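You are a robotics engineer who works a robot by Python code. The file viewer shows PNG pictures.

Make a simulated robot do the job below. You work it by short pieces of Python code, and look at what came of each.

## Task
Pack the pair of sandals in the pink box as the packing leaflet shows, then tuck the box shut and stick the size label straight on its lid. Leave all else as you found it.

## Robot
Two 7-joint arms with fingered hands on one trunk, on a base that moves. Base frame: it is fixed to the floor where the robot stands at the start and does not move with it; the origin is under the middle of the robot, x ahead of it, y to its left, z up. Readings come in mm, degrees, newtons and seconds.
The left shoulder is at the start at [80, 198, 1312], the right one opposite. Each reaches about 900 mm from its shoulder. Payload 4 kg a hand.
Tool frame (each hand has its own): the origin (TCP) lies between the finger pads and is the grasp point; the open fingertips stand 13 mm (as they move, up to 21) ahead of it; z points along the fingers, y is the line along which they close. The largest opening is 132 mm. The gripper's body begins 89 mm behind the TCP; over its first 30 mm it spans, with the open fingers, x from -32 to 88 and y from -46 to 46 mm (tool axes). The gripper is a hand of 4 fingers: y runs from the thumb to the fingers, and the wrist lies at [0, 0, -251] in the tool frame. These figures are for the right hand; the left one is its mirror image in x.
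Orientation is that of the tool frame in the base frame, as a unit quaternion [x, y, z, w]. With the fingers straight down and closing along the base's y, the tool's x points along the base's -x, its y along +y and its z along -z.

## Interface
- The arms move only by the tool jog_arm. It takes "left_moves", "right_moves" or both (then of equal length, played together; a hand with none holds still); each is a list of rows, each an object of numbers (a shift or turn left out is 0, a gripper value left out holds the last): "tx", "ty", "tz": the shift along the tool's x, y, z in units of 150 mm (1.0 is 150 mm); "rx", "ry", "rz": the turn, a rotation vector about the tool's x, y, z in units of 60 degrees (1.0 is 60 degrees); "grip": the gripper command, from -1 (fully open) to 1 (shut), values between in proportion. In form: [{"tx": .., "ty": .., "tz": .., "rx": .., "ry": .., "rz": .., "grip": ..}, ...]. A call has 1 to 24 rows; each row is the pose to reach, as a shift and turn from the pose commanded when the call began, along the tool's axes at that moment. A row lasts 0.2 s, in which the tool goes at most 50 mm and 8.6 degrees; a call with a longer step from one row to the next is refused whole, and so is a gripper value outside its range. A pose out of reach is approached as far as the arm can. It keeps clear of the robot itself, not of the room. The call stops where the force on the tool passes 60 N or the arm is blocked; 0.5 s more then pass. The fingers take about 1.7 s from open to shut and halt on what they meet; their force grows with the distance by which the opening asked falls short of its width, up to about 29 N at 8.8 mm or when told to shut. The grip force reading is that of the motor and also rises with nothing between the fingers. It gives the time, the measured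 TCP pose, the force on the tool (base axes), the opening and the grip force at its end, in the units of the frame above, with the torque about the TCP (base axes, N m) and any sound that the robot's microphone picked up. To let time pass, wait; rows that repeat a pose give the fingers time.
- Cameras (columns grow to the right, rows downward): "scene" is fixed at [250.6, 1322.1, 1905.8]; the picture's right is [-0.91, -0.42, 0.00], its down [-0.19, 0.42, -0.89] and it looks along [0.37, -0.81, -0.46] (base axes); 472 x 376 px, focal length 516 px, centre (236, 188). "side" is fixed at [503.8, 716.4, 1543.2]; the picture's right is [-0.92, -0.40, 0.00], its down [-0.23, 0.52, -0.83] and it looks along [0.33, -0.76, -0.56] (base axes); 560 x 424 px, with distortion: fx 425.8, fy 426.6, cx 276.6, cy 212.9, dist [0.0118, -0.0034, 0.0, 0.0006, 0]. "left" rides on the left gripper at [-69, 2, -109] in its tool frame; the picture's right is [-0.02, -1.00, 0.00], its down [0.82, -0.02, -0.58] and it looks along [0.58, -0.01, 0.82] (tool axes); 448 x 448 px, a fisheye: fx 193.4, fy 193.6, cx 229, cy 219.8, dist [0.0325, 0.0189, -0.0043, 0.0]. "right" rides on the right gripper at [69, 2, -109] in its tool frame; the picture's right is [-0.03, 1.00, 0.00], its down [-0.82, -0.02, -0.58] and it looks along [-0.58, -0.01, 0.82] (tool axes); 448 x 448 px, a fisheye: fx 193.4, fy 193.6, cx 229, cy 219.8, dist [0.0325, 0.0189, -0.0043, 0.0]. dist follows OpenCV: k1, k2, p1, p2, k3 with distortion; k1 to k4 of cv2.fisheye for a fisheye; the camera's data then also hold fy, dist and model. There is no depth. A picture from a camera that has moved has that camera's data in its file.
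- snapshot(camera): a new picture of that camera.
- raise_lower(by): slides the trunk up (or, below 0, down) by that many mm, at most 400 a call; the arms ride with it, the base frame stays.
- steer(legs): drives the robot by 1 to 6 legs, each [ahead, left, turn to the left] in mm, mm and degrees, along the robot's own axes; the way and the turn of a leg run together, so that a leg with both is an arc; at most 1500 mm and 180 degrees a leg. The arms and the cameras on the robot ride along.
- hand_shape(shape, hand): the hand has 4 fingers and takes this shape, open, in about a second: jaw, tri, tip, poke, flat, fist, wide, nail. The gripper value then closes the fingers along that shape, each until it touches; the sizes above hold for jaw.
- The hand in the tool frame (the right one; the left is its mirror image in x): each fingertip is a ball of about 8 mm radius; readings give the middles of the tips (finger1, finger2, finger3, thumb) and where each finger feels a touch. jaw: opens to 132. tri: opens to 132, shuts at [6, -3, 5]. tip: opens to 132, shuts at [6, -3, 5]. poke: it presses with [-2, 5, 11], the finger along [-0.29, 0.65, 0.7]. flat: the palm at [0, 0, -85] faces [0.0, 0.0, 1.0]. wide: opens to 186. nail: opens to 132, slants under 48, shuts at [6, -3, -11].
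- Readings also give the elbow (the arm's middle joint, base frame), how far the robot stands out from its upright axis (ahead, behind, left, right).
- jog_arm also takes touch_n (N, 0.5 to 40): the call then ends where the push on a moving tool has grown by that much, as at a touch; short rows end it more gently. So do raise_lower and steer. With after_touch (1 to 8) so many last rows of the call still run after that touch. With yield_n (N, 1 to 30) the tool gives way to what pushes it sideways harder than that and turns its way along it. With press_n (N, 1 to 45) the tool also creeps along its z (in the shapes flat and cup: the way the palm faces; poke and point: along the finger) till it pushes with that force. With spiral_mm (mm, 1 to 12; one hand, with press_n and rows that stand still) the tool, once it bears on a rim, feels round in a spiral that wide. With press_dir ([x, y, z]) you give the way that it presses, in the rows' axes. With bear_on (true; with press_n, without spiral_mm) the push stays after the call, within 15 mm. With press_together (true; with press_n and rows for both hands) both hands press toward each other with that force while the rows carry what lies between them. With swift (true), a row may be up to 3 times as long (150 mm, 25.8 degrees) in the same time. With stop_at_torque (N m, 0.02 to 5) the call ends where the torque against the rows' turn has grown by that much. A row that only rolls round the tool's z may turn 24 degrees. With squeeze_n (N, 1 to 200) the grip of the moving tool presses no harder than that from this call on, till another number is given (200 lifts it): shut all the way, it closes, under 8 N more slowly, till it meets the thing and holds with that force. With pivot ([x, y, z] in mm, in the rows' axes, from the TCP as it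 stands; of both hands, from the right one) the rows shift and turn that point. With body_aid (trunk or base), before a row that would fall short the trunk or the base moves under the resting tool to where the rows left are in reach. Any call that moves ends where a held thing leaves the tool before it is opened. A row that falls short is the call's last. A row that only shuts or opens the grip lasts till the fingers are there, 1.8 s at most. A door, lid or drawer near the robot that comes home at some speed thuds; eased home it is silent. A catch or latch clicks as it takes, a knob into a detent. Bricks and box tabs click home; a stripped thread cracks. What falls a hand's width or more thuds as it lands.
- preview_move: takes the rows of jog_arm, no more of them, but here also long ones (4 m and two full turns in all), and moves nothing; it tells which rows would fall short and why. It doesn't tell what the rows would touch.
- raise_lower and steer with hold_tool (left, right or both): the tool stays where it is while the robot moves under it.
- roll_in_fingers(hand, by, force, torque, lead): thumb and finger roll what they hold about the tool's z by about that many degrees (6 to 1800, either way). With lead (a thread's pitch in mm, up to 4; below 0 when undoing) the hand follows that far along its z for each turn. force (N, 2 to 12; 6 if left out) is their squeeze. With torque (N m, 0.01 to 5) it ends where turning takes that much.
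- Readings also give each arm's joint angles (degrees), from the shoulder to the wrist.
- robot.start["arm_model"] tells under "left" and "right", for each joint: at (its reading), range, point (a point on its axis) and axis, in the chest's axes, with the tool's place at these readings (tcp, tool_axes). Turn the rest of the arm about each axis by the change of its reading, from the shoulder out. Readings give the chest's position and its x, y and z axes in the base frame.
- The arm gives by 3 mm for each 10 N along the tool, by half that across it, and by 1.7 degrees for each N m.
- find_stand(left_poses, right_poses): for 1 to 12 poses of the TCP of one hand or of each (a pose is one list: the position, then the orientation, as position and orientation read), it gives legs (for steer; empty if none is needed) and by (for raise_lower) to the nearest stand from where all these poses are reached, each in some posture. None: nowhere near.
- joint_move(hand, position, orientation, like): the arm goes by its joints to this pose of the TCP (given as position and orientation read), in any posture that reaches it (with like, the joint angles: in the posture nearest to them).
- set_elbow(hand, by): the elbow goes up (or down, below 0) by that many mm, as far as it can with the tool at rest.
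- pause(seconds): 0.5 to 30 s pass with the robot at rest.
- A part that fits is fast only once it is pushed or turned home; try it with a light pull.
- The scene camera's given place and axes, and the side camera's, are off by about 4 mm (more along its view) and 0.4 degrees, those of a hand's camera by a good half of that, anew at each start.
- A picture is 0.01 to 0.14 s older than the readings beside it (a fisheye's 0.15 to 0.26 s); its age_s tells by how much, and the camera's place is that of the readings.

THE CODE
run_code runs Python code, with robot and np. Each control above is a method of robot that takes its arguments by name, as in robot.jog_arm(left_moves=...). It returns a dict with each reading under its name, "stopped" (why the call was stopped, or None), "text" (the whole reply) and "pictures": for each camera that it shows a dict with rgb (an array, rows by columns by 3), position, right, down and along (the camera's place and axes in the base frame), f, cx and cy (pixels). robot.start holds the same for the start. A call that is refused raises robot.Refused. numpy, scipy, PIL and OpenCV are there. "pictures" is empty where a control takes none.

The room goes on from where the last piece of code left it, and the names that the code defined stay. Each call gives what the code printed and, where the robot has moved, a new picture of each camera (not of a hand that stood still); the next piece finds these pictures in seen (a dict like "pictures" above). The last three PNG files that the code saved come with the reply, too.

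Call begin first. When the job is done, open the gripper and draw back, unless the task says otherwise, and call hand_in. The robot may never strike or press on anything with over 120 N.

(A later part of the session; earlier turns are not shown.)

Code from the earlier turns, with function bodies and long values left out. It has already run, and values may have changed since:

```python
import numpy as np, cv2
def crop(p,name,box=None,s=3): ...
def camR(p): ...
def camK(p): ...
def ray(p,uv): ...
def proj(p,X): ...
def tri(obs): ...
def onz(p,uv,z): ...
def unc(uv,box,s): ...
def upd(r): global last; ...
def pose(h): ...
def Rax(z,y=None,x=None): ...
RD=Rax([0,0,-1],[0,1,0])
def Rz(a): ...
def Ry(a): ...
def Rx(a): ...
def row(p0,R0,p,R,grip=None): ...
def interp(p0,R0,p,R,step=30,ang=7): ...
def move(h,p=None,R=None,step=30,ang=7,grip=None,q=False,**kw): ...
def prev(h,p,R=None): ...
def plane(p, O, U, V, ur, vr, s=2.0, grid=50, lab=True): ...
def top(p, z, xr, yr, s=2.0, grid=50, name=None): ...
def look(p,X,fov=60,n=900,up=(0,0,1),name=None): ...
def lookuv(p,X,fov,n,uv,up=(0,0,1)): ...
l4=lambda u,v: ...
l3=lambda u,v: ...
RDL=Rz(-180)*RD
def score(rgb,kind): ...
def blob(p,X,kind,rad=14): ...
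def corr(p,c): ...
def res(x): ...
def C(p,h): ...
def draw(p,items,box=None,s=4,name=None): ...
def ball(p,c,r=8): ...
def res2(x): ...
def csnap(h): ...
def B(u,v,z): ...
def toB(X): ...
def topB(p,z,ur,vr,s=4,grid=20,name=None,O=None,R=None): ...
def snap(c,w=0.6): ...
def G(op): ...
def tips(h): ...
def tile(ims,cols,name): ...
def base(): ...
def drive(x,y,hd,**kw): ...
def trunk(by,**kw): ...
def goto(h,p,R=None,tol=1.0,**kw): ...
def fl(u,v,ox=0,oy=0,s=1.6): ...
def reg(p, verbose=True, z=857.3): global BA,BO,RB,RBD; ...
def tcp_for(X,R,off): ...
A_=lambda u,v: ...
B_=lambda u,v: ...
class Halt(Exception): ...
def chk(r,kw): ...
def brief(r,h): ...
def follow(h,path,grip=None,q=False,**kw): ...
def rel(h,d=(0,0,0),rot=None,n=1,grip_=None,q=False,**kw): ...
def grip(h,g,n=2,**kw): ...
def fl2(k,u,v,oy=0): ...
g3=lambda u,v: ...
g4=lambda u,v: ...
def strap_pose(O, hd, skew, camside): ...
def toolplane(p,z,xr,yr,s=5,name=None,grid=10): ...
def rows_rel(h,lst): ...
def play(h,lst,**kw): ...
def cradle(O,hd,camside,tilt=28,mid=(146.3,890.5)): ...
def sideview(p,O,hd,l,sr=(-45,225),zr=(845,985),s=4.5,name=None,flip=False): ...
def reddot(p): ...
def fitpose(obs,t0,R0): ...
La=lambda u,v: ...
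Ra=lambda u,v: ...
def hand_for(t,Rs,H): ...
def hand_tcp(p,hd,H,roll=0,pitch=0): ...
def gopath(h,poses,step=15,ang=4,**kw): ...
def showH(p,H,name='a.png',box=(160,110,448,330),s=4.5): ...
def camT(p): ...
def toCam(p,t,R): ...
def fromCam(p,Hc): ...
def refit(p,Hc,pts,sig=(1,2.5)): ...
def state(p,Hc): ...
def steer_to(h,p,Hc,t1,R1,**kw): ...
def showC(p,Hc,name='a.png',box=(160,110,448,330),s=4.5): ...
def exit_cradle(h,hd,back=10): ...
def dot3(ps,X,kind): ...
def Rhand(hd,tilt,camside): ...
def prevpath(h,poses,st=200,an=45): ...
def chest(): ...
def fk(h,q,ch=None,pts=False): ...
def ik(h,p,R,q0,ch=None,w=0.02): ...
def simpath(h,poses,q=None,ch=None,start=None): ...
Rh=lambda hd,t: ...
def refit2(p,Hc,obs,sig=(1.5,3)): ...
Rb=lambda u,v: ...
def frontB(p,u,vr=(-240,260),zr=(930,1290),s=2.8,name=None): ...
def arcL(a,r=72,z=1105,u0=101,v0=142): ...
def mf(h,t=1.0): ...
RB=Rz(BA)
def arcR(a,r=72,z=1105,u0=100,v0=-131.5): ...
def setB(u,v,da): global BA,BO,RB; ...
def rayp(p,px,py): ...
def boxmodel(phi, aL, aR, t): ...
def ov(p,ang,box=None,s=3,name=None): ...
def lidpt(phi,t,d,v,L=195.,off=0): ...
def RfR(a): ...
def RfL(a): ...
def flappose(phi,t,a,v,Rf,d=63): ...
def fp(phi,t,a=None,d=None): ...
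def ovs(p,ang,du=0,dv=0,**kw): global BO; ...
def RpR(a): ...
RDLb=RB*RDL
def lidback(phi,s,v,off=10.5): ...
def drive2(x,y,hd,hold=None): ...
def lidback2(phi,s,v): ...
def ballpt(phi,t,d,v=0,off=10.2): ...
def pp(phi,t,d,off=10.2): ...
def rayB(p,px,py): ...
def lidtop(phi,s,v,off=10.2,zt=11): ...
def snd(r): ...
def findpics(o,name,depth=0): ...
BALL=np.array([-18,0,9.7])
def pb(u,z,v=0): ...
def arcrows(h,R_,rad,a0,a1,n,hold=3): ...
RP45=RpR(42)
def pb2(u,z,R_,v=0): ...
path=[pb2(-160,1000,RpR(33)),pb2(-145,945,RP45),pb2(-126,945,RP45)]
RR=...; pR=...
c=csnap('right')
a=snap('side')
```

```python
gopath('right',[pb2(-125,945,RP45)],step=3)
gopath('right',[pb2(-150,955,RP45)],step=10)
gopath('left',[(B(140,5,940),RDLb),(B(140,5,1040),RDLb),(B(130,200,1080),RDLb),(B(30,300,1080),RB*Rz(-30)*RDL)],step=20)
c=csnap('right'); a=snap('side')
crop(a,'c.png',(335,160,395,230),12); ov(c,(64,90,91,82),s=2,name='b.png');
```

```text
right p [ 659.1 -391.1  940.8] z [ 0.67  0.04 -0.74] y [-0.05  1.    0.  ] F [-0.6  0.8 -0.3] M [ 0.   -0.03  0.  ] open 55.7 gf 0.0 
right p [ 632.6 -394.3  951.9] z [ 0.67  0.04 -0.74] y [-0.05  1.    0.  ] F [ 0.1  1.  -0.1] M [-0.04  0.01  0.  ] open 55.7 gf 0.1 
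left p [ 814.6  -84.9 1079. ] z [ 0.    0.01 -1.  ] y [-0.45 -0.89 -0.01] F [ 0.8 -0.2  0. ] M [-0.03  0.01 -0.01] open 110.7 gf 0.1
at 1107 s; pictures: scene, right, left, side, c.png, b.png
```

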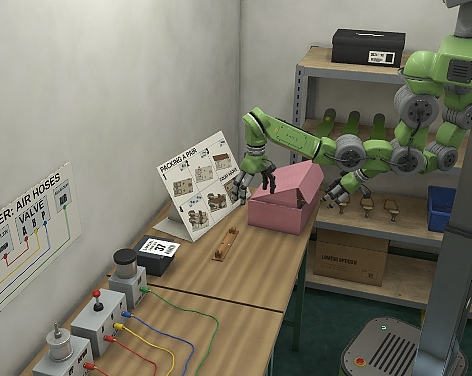

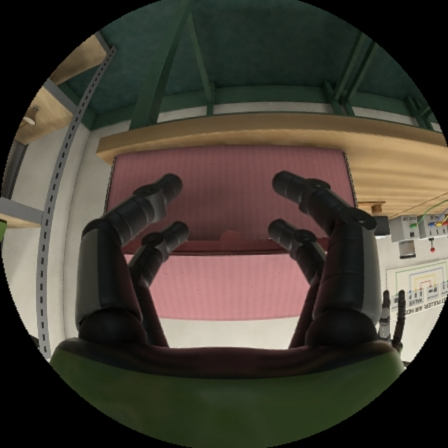

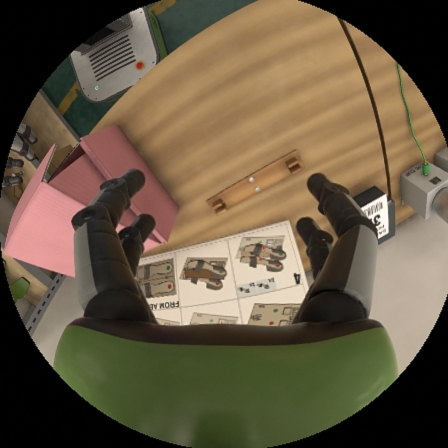

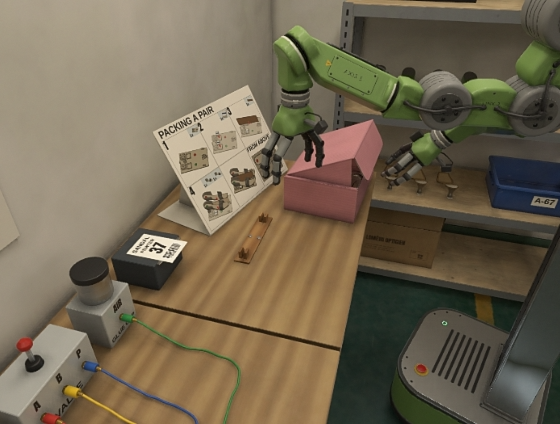

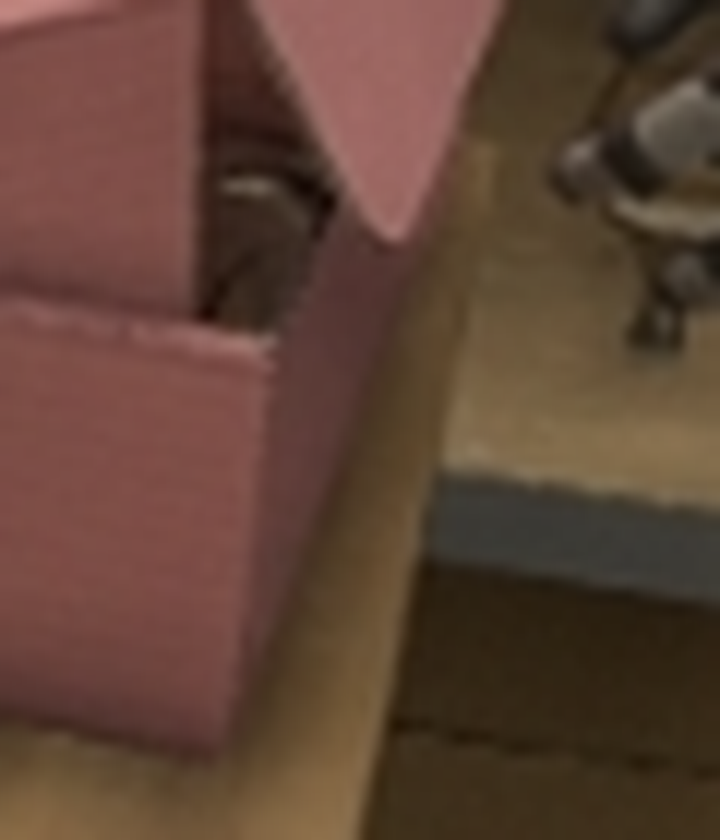

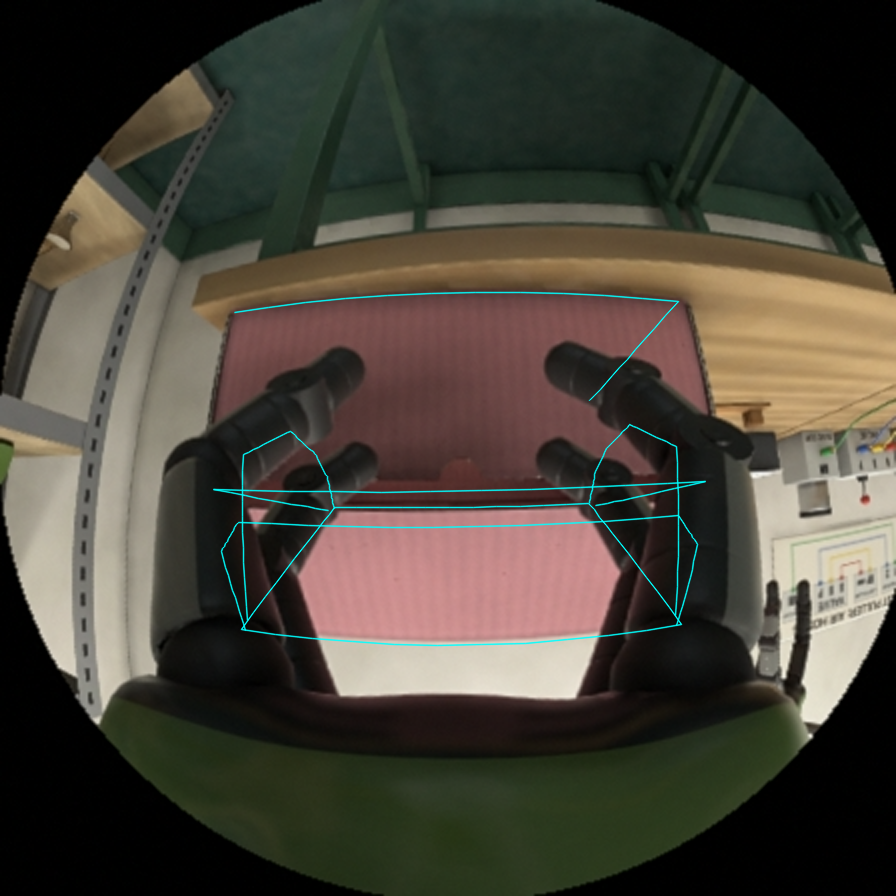

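```python
for nm,px in [('rim',(205,238)),('tip',(228,253.5)),('crease',(228,319))]:
    o,d=rayB(c,*px); print(nm,o.round(0),[(u,round(float(o[2]+d[2]*(u-o[0])/d[0]),1)) for u in ([-103,-100] if nm=='rim' else [-125,-120,-115,-80,-75])])
def boxmodel(phi,aL,aR,t):
    ph=np.radians(phi); S=np.array([-np.sin(ph),0,np.cos(ph)]); N=np.array([-np.cos(ph),0,-np.sin(ph)]); V_=np.array([0,1.,0])
    H=np.array([99.5,0,958.]); w=134.5
    L=[[H+V_*w,H+V_*w+S*197,H-V_*w+S*197,H-V_*w,H+V_*w]]
    out=[(0,2),(38,13),(68,38),(98,86),(98,157),(0,190)]
    for sg,a_ in [(1,aL),(-1,aR)]:
        D=sg*V_*np.cos(np.radians(a_))+N*np.sin(np.radians(a_))
        L.append([H+sg*V_*w+D*d+S*s for d,s in out])
    T=S*np.cos(np.radians(t))+N*np.sin(np.radians(t))
    L.append([H+S*197+V_*v+T*d for v,d in [(133,0),(132,62),(114,81),(-114,81),(-132,62),(-133,0)]])
    L.append([np.array(x,float) for x in [(99,142.5,959),(-100,142.5,959),(-100,-142.5,959),(99,-142.5,959)]])
    L.append([np.array(x,float) for x in [(101,147,851),(-101,147,851),(-101,-147,851)]])
    return [[B(*q) for q in l] for l in L]
ov(c,(64,90,91,82),s=2,name='b.png'); ov(a,(64,90,91,82),box=(270,90,420,230),s=6,name='c.png');
r=drive2(150,-420,-8,'right')
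print(toB(pose('left')[0]),toB(pose('right')[0]))
```

```text
rim [-291.    5.  984.] [(-103, 958.1), (-100, 957.7)]
tip [-291.    5.  984.] [(-125, 974.7), (-120, 974.4), (-115, 974.2), (-80, 972.3), (-75, 972.0)]
crease [-291.    5.  984.] [(-125, 1031.2), (-120, 1032.7), (-115, 1034.1), (-80, 1044.1), (-75, 1045.6)]
drive None [ 151.  -424.3   -7.9] [ 153.1 -420.1 1405.4]
[ -92.4   345.18 1078.2 ] [-169.59    1.5   951.9 ]
at 1110 s; pictures: scene, left, side, b.png, c.png
```

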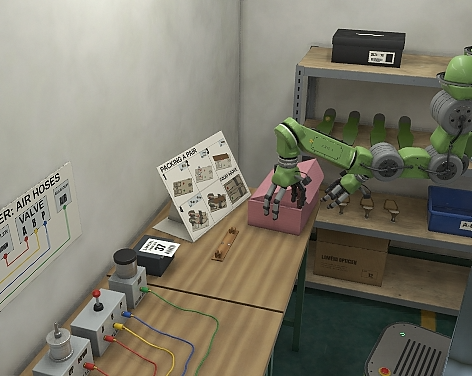

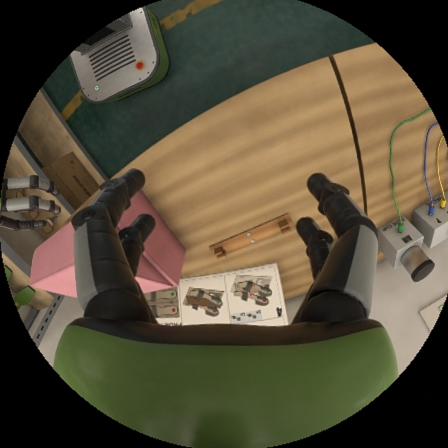

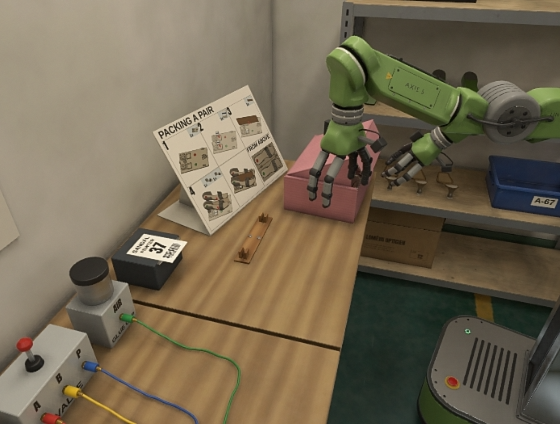

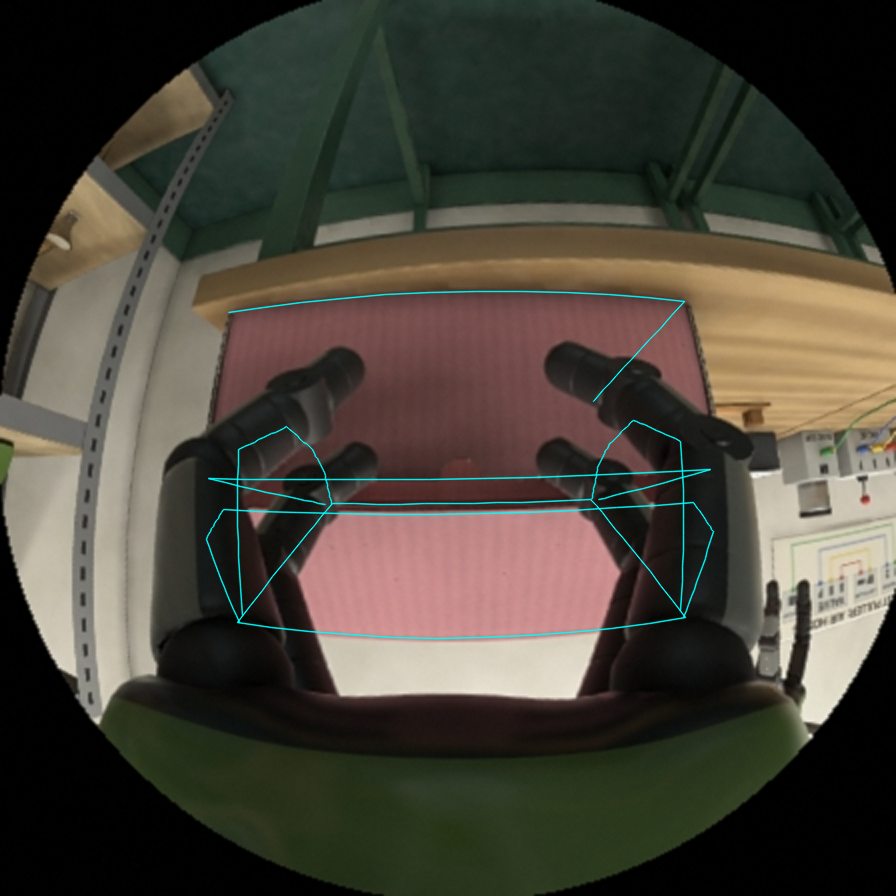

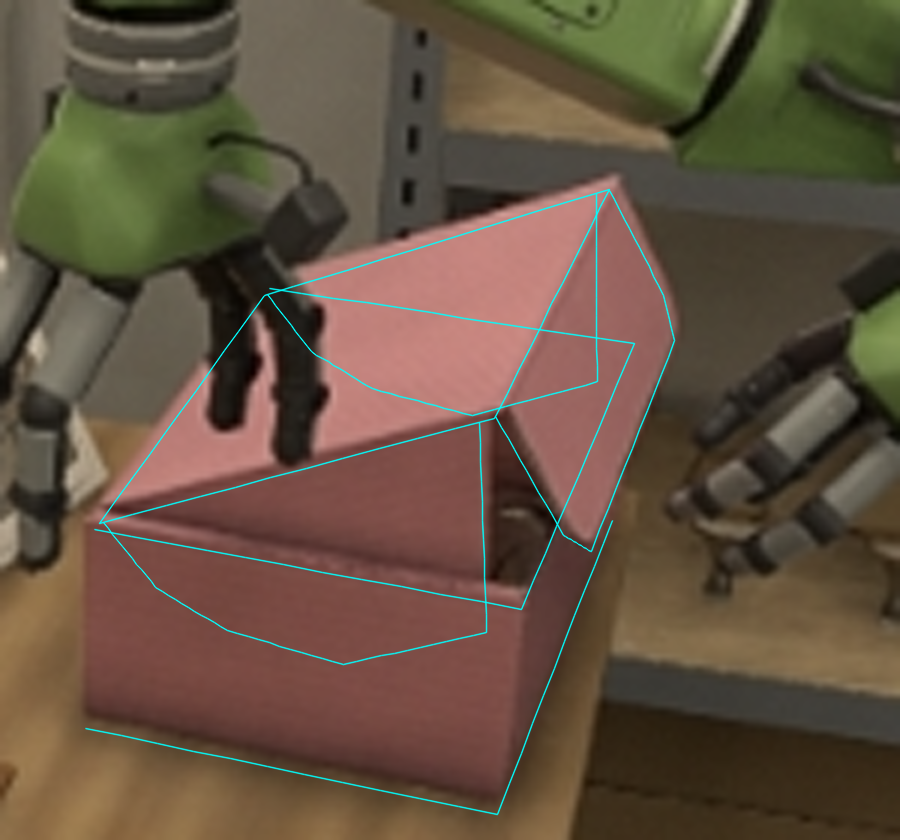

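```python
RLv=RB*Rz(10)*Rx(-45)*Rz(-90)*RDL
pathL=[(B(-90,330,1080),RB*Rx(-20)*Rz(-55)*RDL),(B(-90,290,1060),RLv)]
prevpath('left',pathL); gopath('left',pathL,step=25,ang=7,grip=-1)
LB=np.array([0,33,9.5]); VV=-20
def hk(rad,al,a_,v=None):
    R_=RfR(a_); return (B(99.5-rad*np.cos(np.radians(al)),VV if v is None else v,958+rad*np.sin(np.radians(al)))-R_.apply(LB),R_)
pathR=[(B(-195,-10,1000),RB*Ry(-55)*Rz(45)*RD),hk(260,1,80)]
prevpath('right',pathR+[hk(213.5,1,80)]+[hk(208,al,80) for al in range(10,75,12)]+[hk(208,85,60)])
gopath('right',pathR,step=20,ang=7,grip=G(50))
c=csnap('right'); l=csnap('left')
ov(c,(64,90,91,82),s=2,name='b.png'); ov(l,(64,90,91,82),s=2,name='c.png');
```

```text
[1, 2] every row is in reach
left p [ 697.8  -98.6 1060.4] z [ 0.16 -0.69 -0.71] y [-0.97 -0.23  0.  ] F [-0.6 -0.3  0.4] M [-0.01  0.   -0.02] open 132.1 gf 0.0 
[2, 4, 5, 6, 7, 8, 9, 10, 11, 12] every row is in reach
right p [ 637.3 -413.3  996. ] z [ 0.98  0.05 -0.17] y [-0.17 -0.01 -0.99] F [ 0.1 -0.2  0.6] M [0.03 0.01 0.  ] open 49.0 gf 0.0
at 1118 s; pictures: scene, right, left, side, b.png, c.png
```

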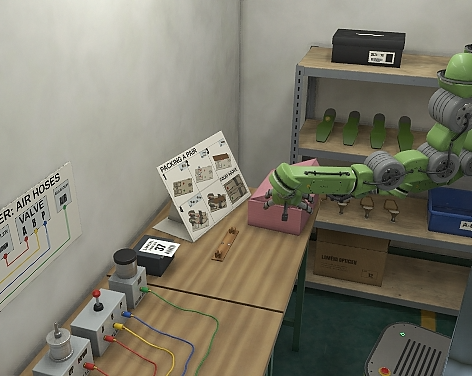

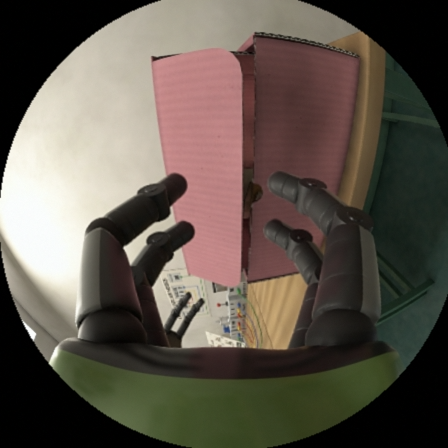

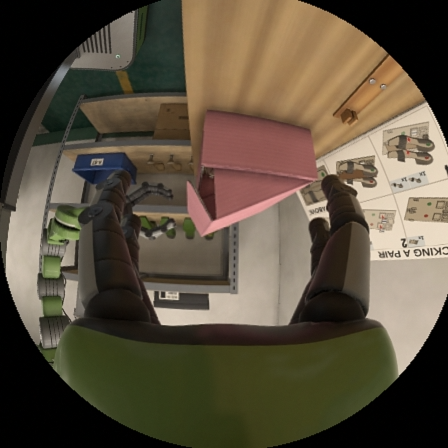

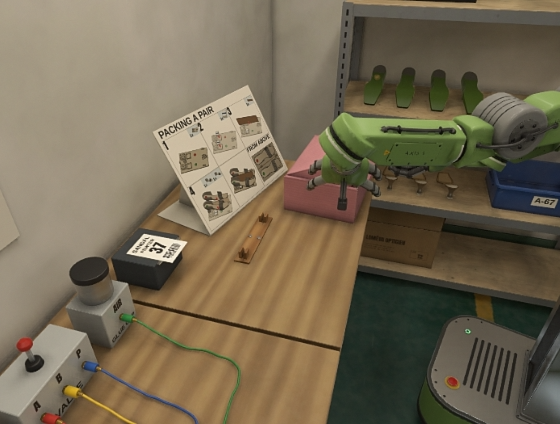

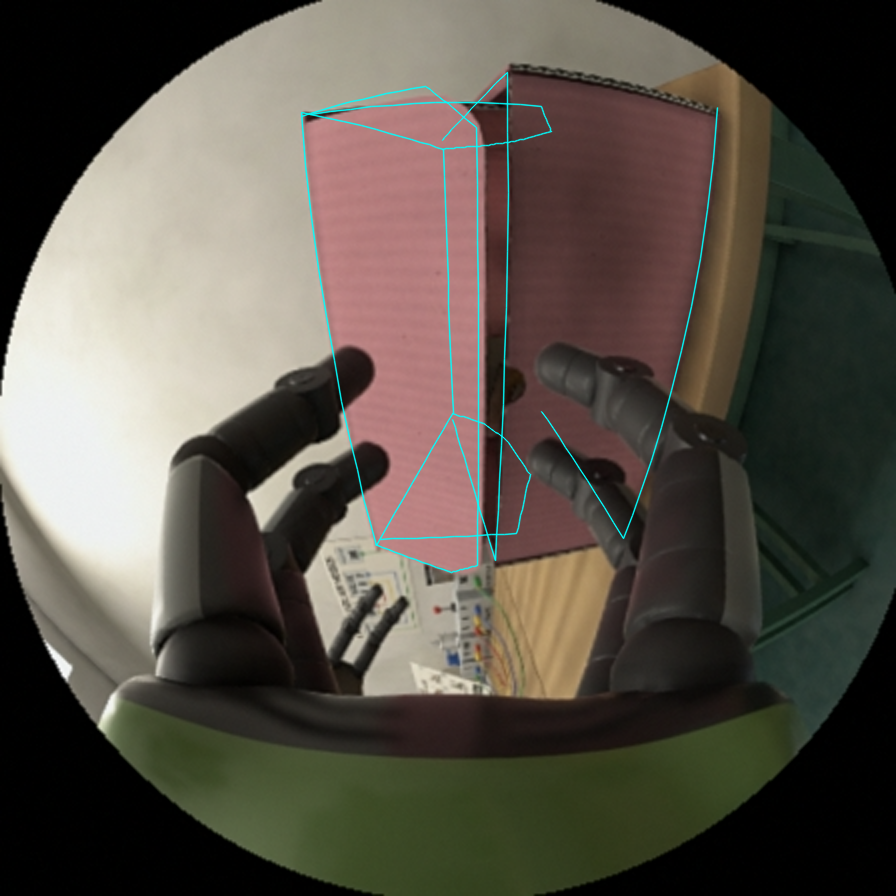

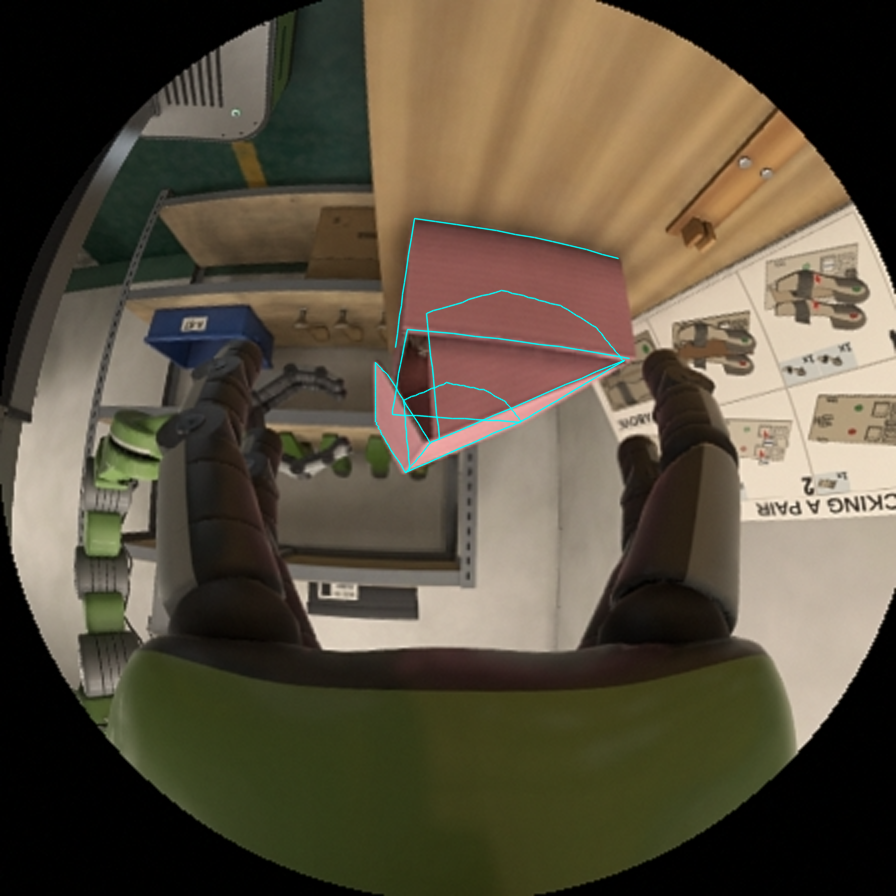

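```python
grip('right',G(58),n=3); LB=np.array([0,37,10.])
gopath('right',[hk(245,0.5,82),hk(213,0.6,82)],step=5,touch_n=3)
l=csnap('left'); crop(l,'a.png',(140,140,260,260),7)
gopath('right',[hk(212,3,82),hk(209,5,82),hk(207,8,84)]+[hk(206,al,86) for al in range(12,25,4)],step=5,touch_n=4)
mf('right')
c=csnap('right'); l=csnap('left')
ov(c,(45,90,91,80),s=2,name='b.png'); ov(l,(45,90,91,80),box=(120,100,340,300),s=4,name='c.png');
```

```text
right p [ 637.  -413.4  995.8] z [ 0.98  0.05 -0.17] y [-0.17 -0.01 -0.98] F [0.1 0.3 0.6] M [-0.02 -0.02  0.01] open 57.0 gf 0.0 
right p [ 686.3 -411.7  997.7] z [ 0.99  0.05 -0.14] y [-0.14 -0.01 -0.99] F [ 0.2  0.4 -0.1] M [-0.02  0.   -0.03] open 57.0 gf 0.1 
right p [ 706.9 -408.1 1078.1] z [ 1.    0.05 -0.06] y [-0.06 -0.   -1.  ] F [ 0.1  0.2 -0.6] M [ 0.   -0.05  0.03] open 57.2 gf 0.0 
  mean [-0.05, 0.0, -0.41] M [-0.01, -0.03, 0.02] op 57.2 touch None
at 1128 s; pictures: scene, right, side, a.png, b.png, c.png
```

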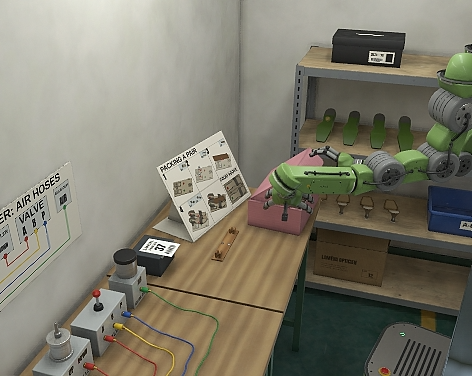

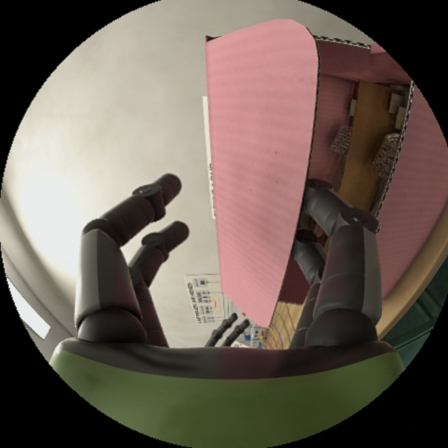

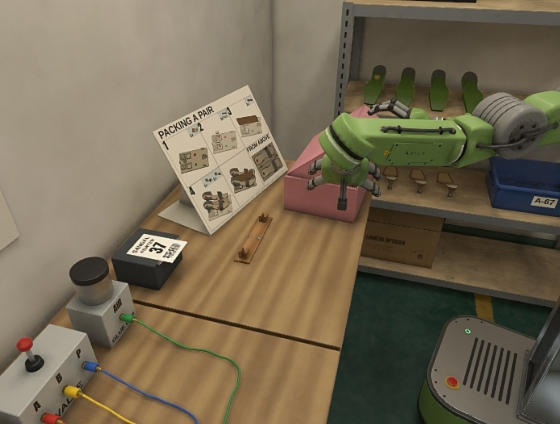

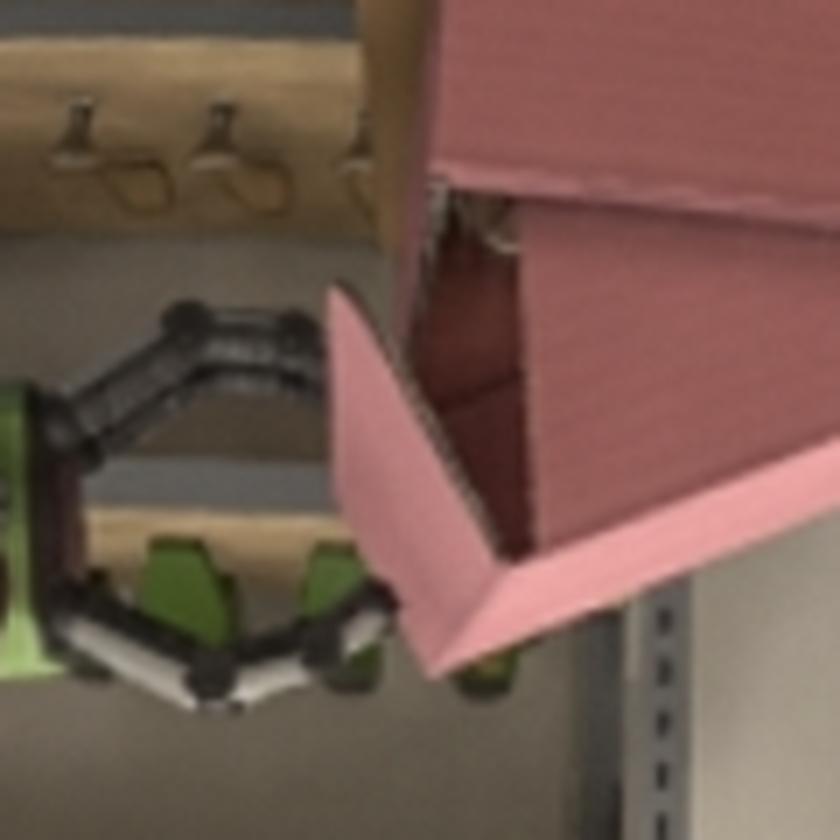

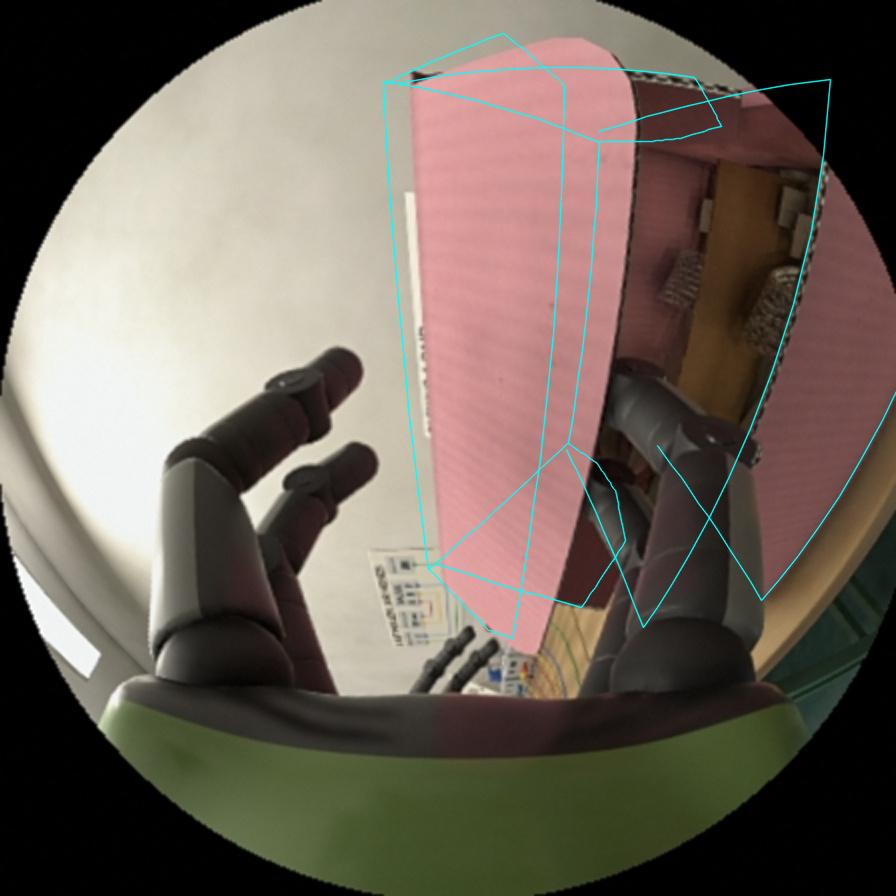

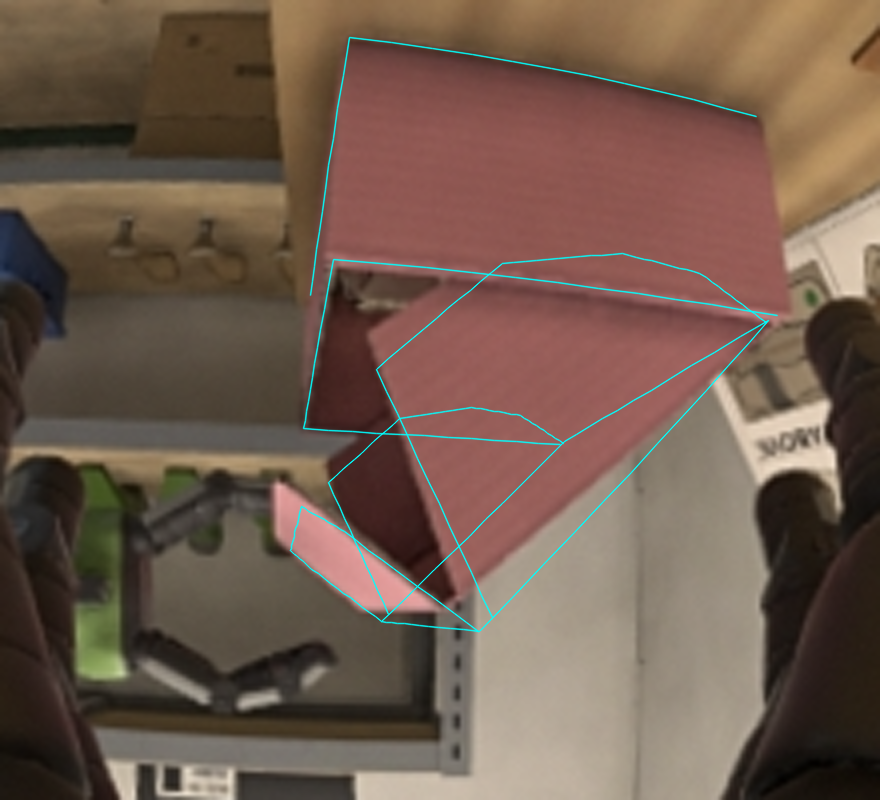

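```python
gopath('right',[hk(206,al,86+(al-24)*0.35) for al in range(28,49,4)],step=8,touch_n=4)
mf('right')
c=csnap('right'); l=csnap('left')
ov(c,(26,90,91,76),s=2,name='b.png'); ov(l,(26,90,91,76),box=(120,100,340,320),s=4,name='c.png');
```

```text
right p [ 750.7 -407.4 1147.5] z [1.   0.06 0.07] y [ 0.07  0.   -1.  ] F [ 1.3 -0.1 -0.5] M [-0.02  0.01  0.  ] open 56.9 gf 0.1 
    touch [[18.2, 30.3, 6.0], [-18.1, 30.5, 4.9], None, None]
  mean [0.26, 0.09, -1.17] M [0.01, 0.0, 0.0] op 57.6 touch [[18.1, 30.4, 4.8], [-18.4, 29.1, 4.3], None, None]
at 1134 s; pictures: scene, right, side, b.png, c.png
```

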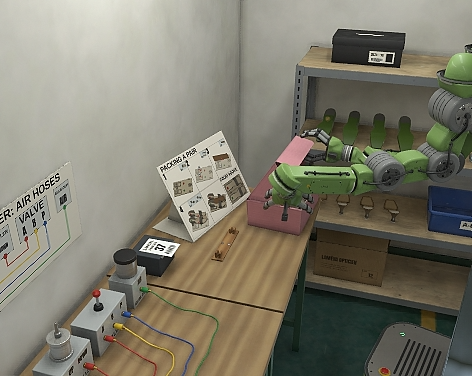

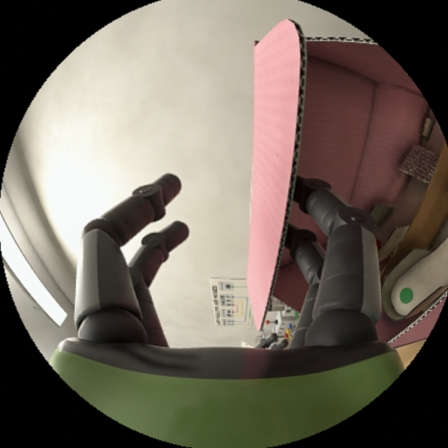

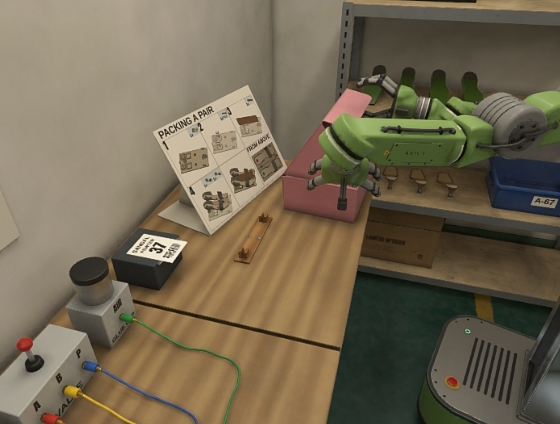

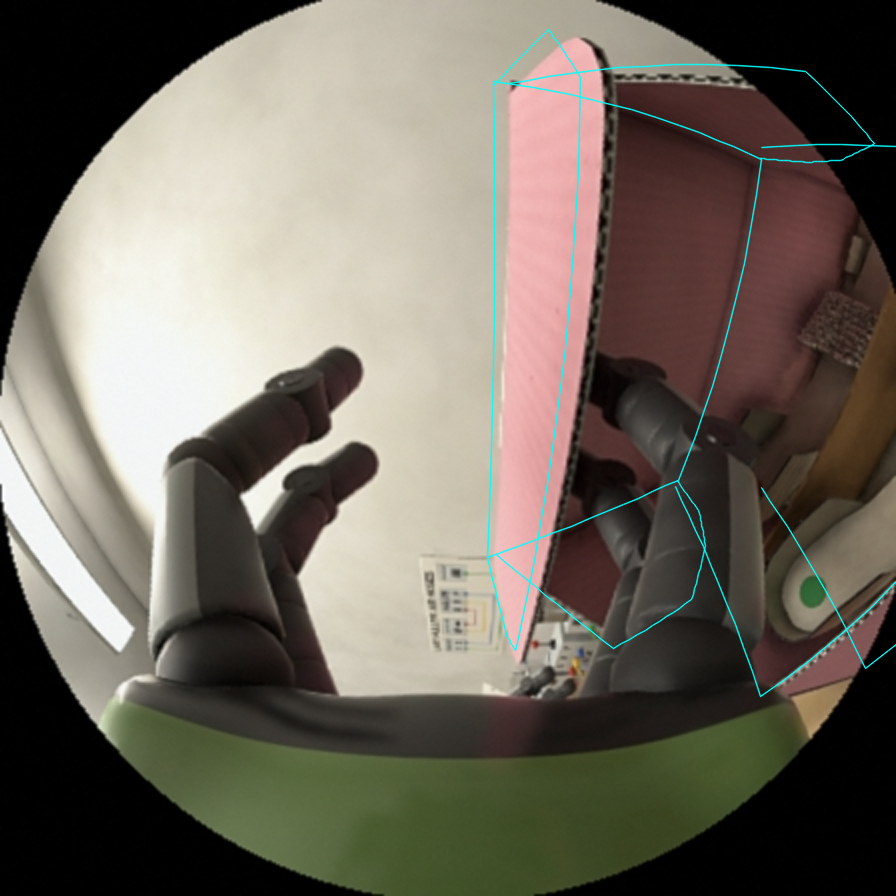

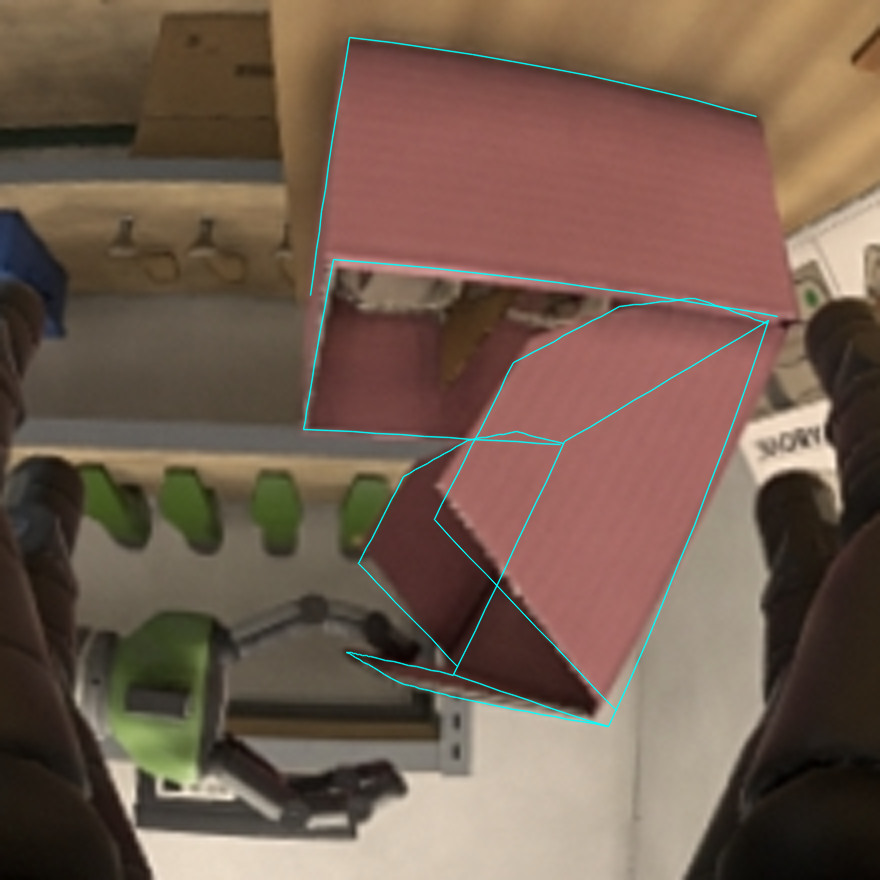

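```python
robot.jog_arm(right_moves=[{'grip':G(58)}],squeeze_n=10)
for op,zz in [(48,9.3),(38,8.5),(28,7.5),(18,6.3),(10,5.3)]:
    LB=np.array([0,op/2+8,zz])
    gopath('right',[hk(206,48,97)],step=6,ang=3,grip=G(op))
grip('right',1,n=3,squeeze_n=10)
r=mf('right'); print(r['right_fingertips'])
pR,RR=pose('right')
tt=np.mean([t for t in r['right_touch'] if t is not None],axis=0); TP=np.array([0,tt[1],4.]); P=toB(pR+RR.apply(TP)); 
radP=np.hypot(P[0]-99.5,P[2]-958); alP=np.degrees(np.arctan2(P[2]-958,99.5-P[0])); print(TP,P,radP,alP)
```

```text
right p [ 753.  -406.8 1143.1] z [0.99 0.04 0.12] y [ 0.12  0.01 -0.99] F [ 1.  -0.4 -1.4] M [ 0.   -0.02 -0.01] open 49.4 gf 0.1 
    touch [None, [-17.9, 26.9, 4.3], None, None]
right p [ 752.  -408.7 1136.5] z [0.99 0.05 0.12] y [ 0.12  0.01 -0.99] F [ 0.1  0.1 -0.5] M [0.02 0.03 0.  ] open 36.7 gf 0.0 
right p [ 754.6 -406.4 1131. ] z [0.99 0.05 0.12] y [ 0.12 -0.   -0.99] F [ 0.2  0.3 -1.7] M [ 0.   -0.01  0.  ] open 31.0 gf 9.5 
    touch [[18.2, 14.1, 3.7], [-17.8, 14.0, 3.4], None, None]
right p [ 757.7 -405.2 1126.6] z [0.99 0.05 0.12] y [ 0.12  0.   -0.99] F [ 0.9  0.7 -2.2] M [ 0.01  0.   -0.03] open 19.8 gf 9.7 
    touch [[18.1, 2.8, 1.0], [-18.0, 3.1, 2.7], [-17.7, -0.7, -0.1], None]
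right p [ 756.9 -408.6 1124.9] z [0.99 0.05 0.12] y [ 0.12  0.01 -0.99] F [ 1.   0.5 -3. ] M [0.07 0.03 0.01] open 11.4 gf 0.1 
    touch [[18.3, 2.1, 1.8], [-18.6, 3.2, 3.2], [-17.9, -0.2, 2.6], [17.9, -1.7, 2.1]]
right p [ 755.7 -407.7 1124.7] z [0.99 0.05 0.12] y [ 0.12  0.01 -0.99] F [ 0.3 -1.5  0.2] M [ 0.05  0.02 -0.01] open 7.6 gf 9.7 
    touch [[18.0, 2.2, 3.3], [-19.1, 3.0, 3.8], [-17.4, 0.3, 3.0], [19.8, -0.5, 3.9]]
  mean [0.83, 0.09, -0.15] M [0.01, 0.02, -0.03] op 7.6 touch [[18.5, 2.2, 2.9], [-19.4, 3.0, 4.2], [-16.8, -0.3, 2.9], [18.8, -1.6, 2.8]]
[[18.1, 7.2, 3.1], [-18.3, 8.5, 3.7], [-17.1, -5.9, 3.5], [18.9, -7.6, 2.7]]
[0.   0.83 4.  ] [ -43.11  -20.84 1124.36] 219.1195814864285 49.39568814365386
at 1142 s; pictures: scene, right, side
```

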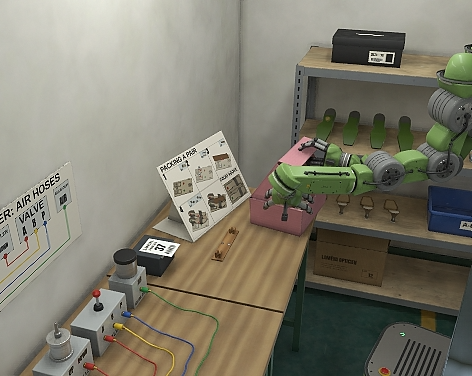

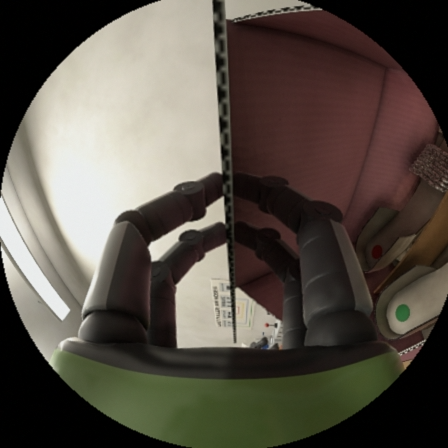

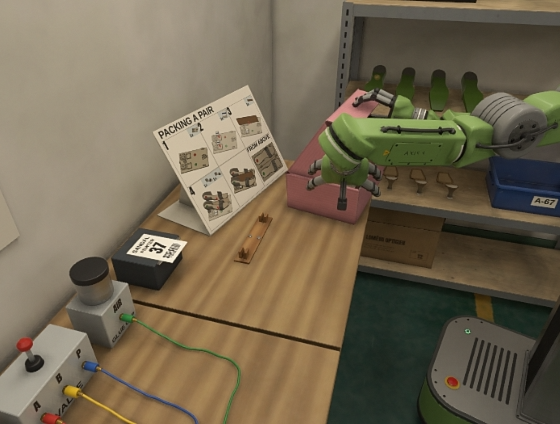

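```python
c=csnap('right'); l=csnap('left'); a=snap('side')
ov(c,(26,90,91,72),s=2,name='b.png'); ov(l,(26,90,91,72),box=(120,90,350,320),s=4,name='c.png'); ov(a,(26,90,91,72),box=(270,70,420,240),s=5,name='a.png');
```

```text
at 1144 s; pictures: scene, side, b.png, c.png, a.png
```

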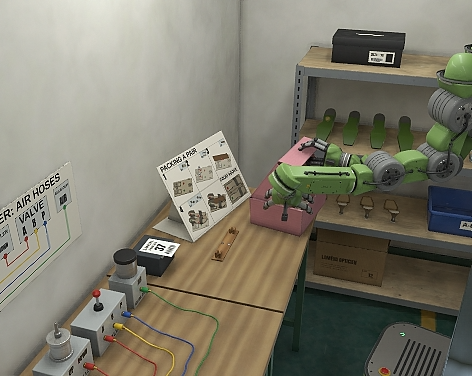

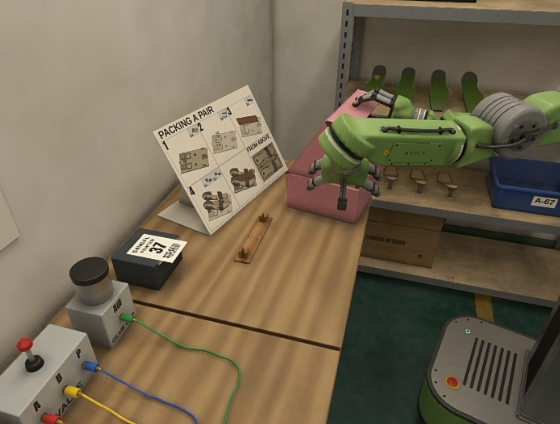

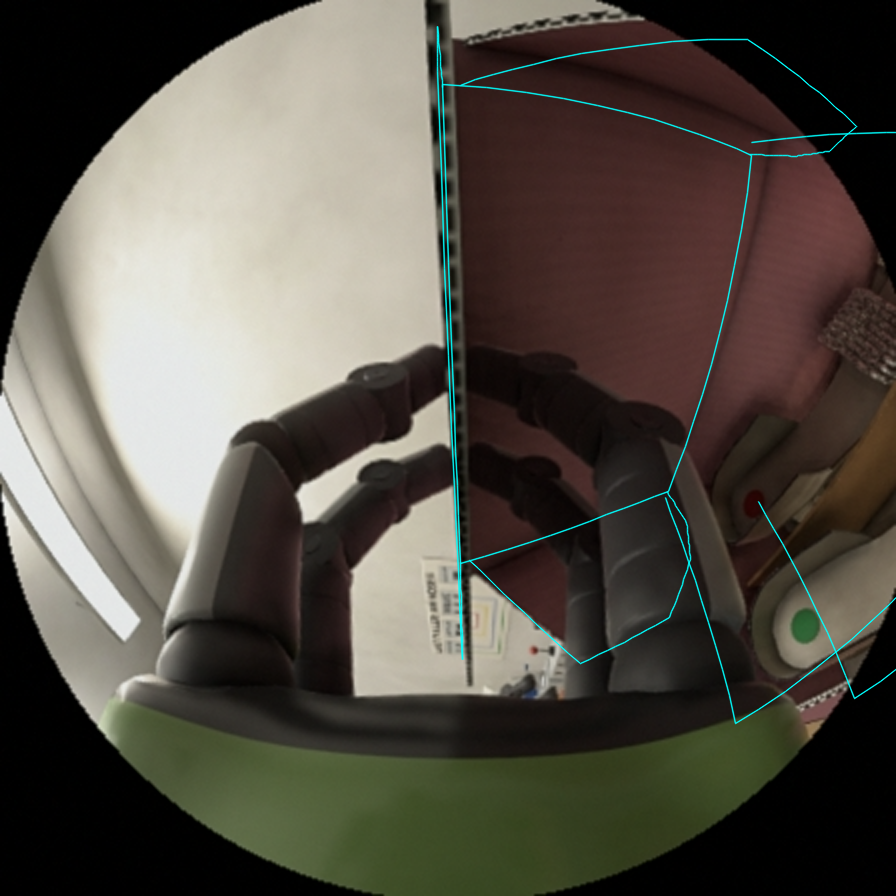

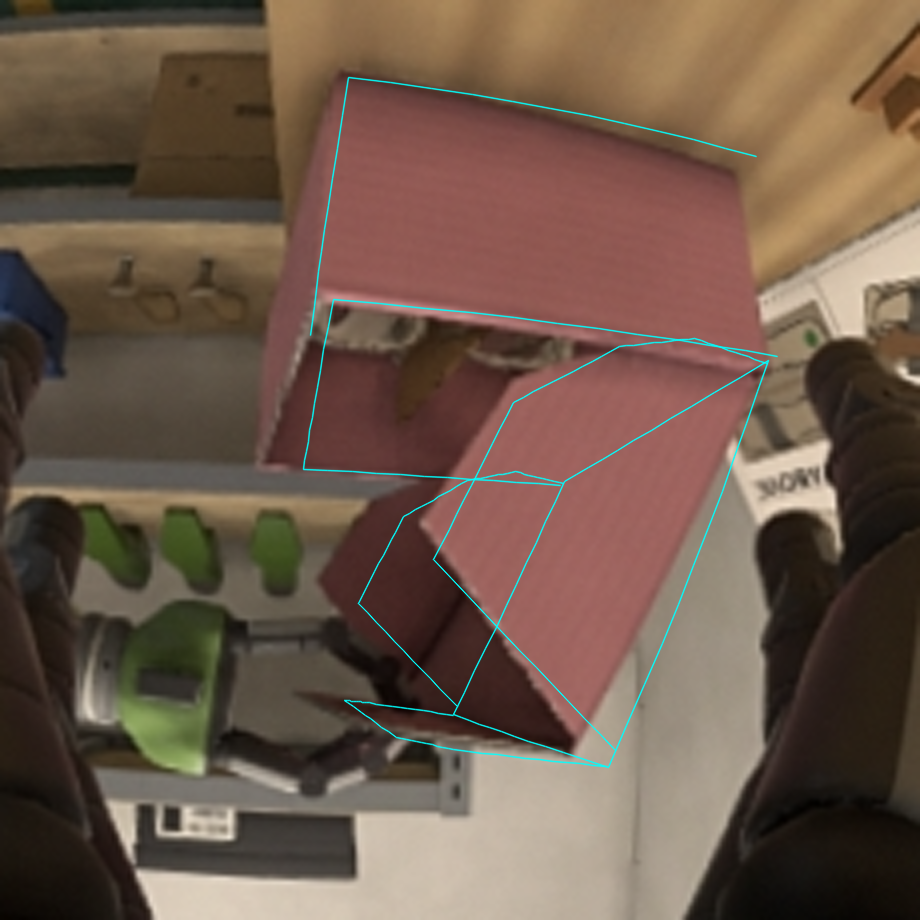

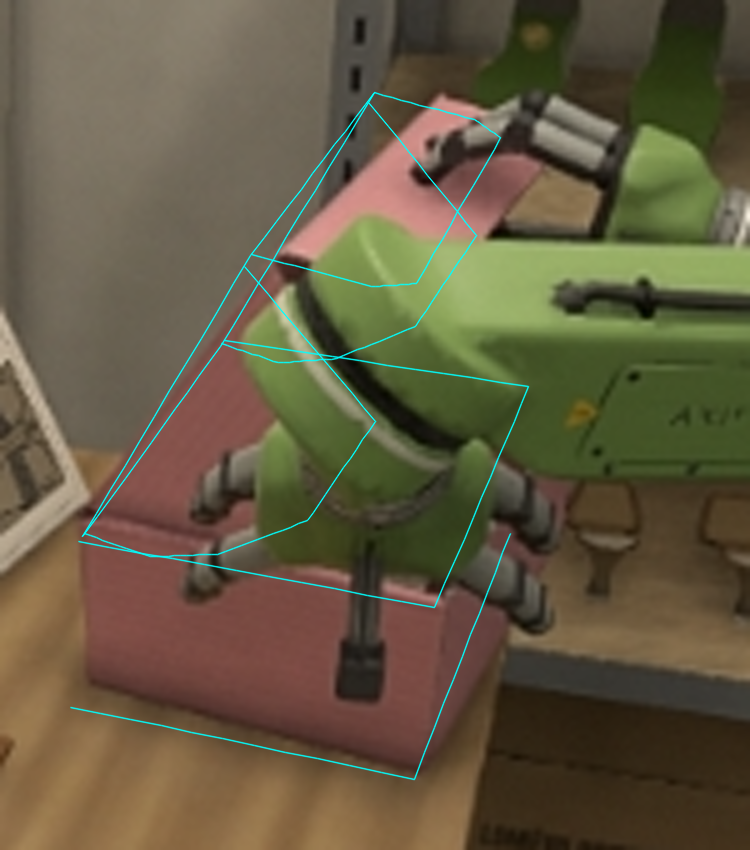

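```python
def cp(px,box,s): return ((px[0]+0.5)/s-0.5+box[0],(px[1]+0.5)/s-0.5+box[1])
bx=(120,90)
for nm,px,z in [('bot FL',(341,72),851),('bot RL',(733,172),851),('top FL',(324,291),960),('top FR',(258,465),960),('top RL',(766,366),960)]:
    print(nm,toB(onz(l,cp(px,bx,4),z)).round(1))
for nm,px,z in [('bot FL',(430,768),851),('bot RL',(90,681),851)]:
    print('side',nm,toB(onz(a,cp(px,(270,70),5),z)).round(1))
topB(l,851,(-190,130),(-200,200),s=2.5,grid=20,name='a.png')
```

```text
bot FL [-104.5  150.   851. ]
bot RL [ 97.5 130.3 851. ]
top FL [-103.8  150.9  960. ]
top FR [-132.9 -134.4  960. ]
top RL [100.1 131.9 960. ]
side bot FL [-107.2  134.   851. ]
side bot RL [ 99.3 117.5 851. ]
at 1144 s; pictures: a.png
```

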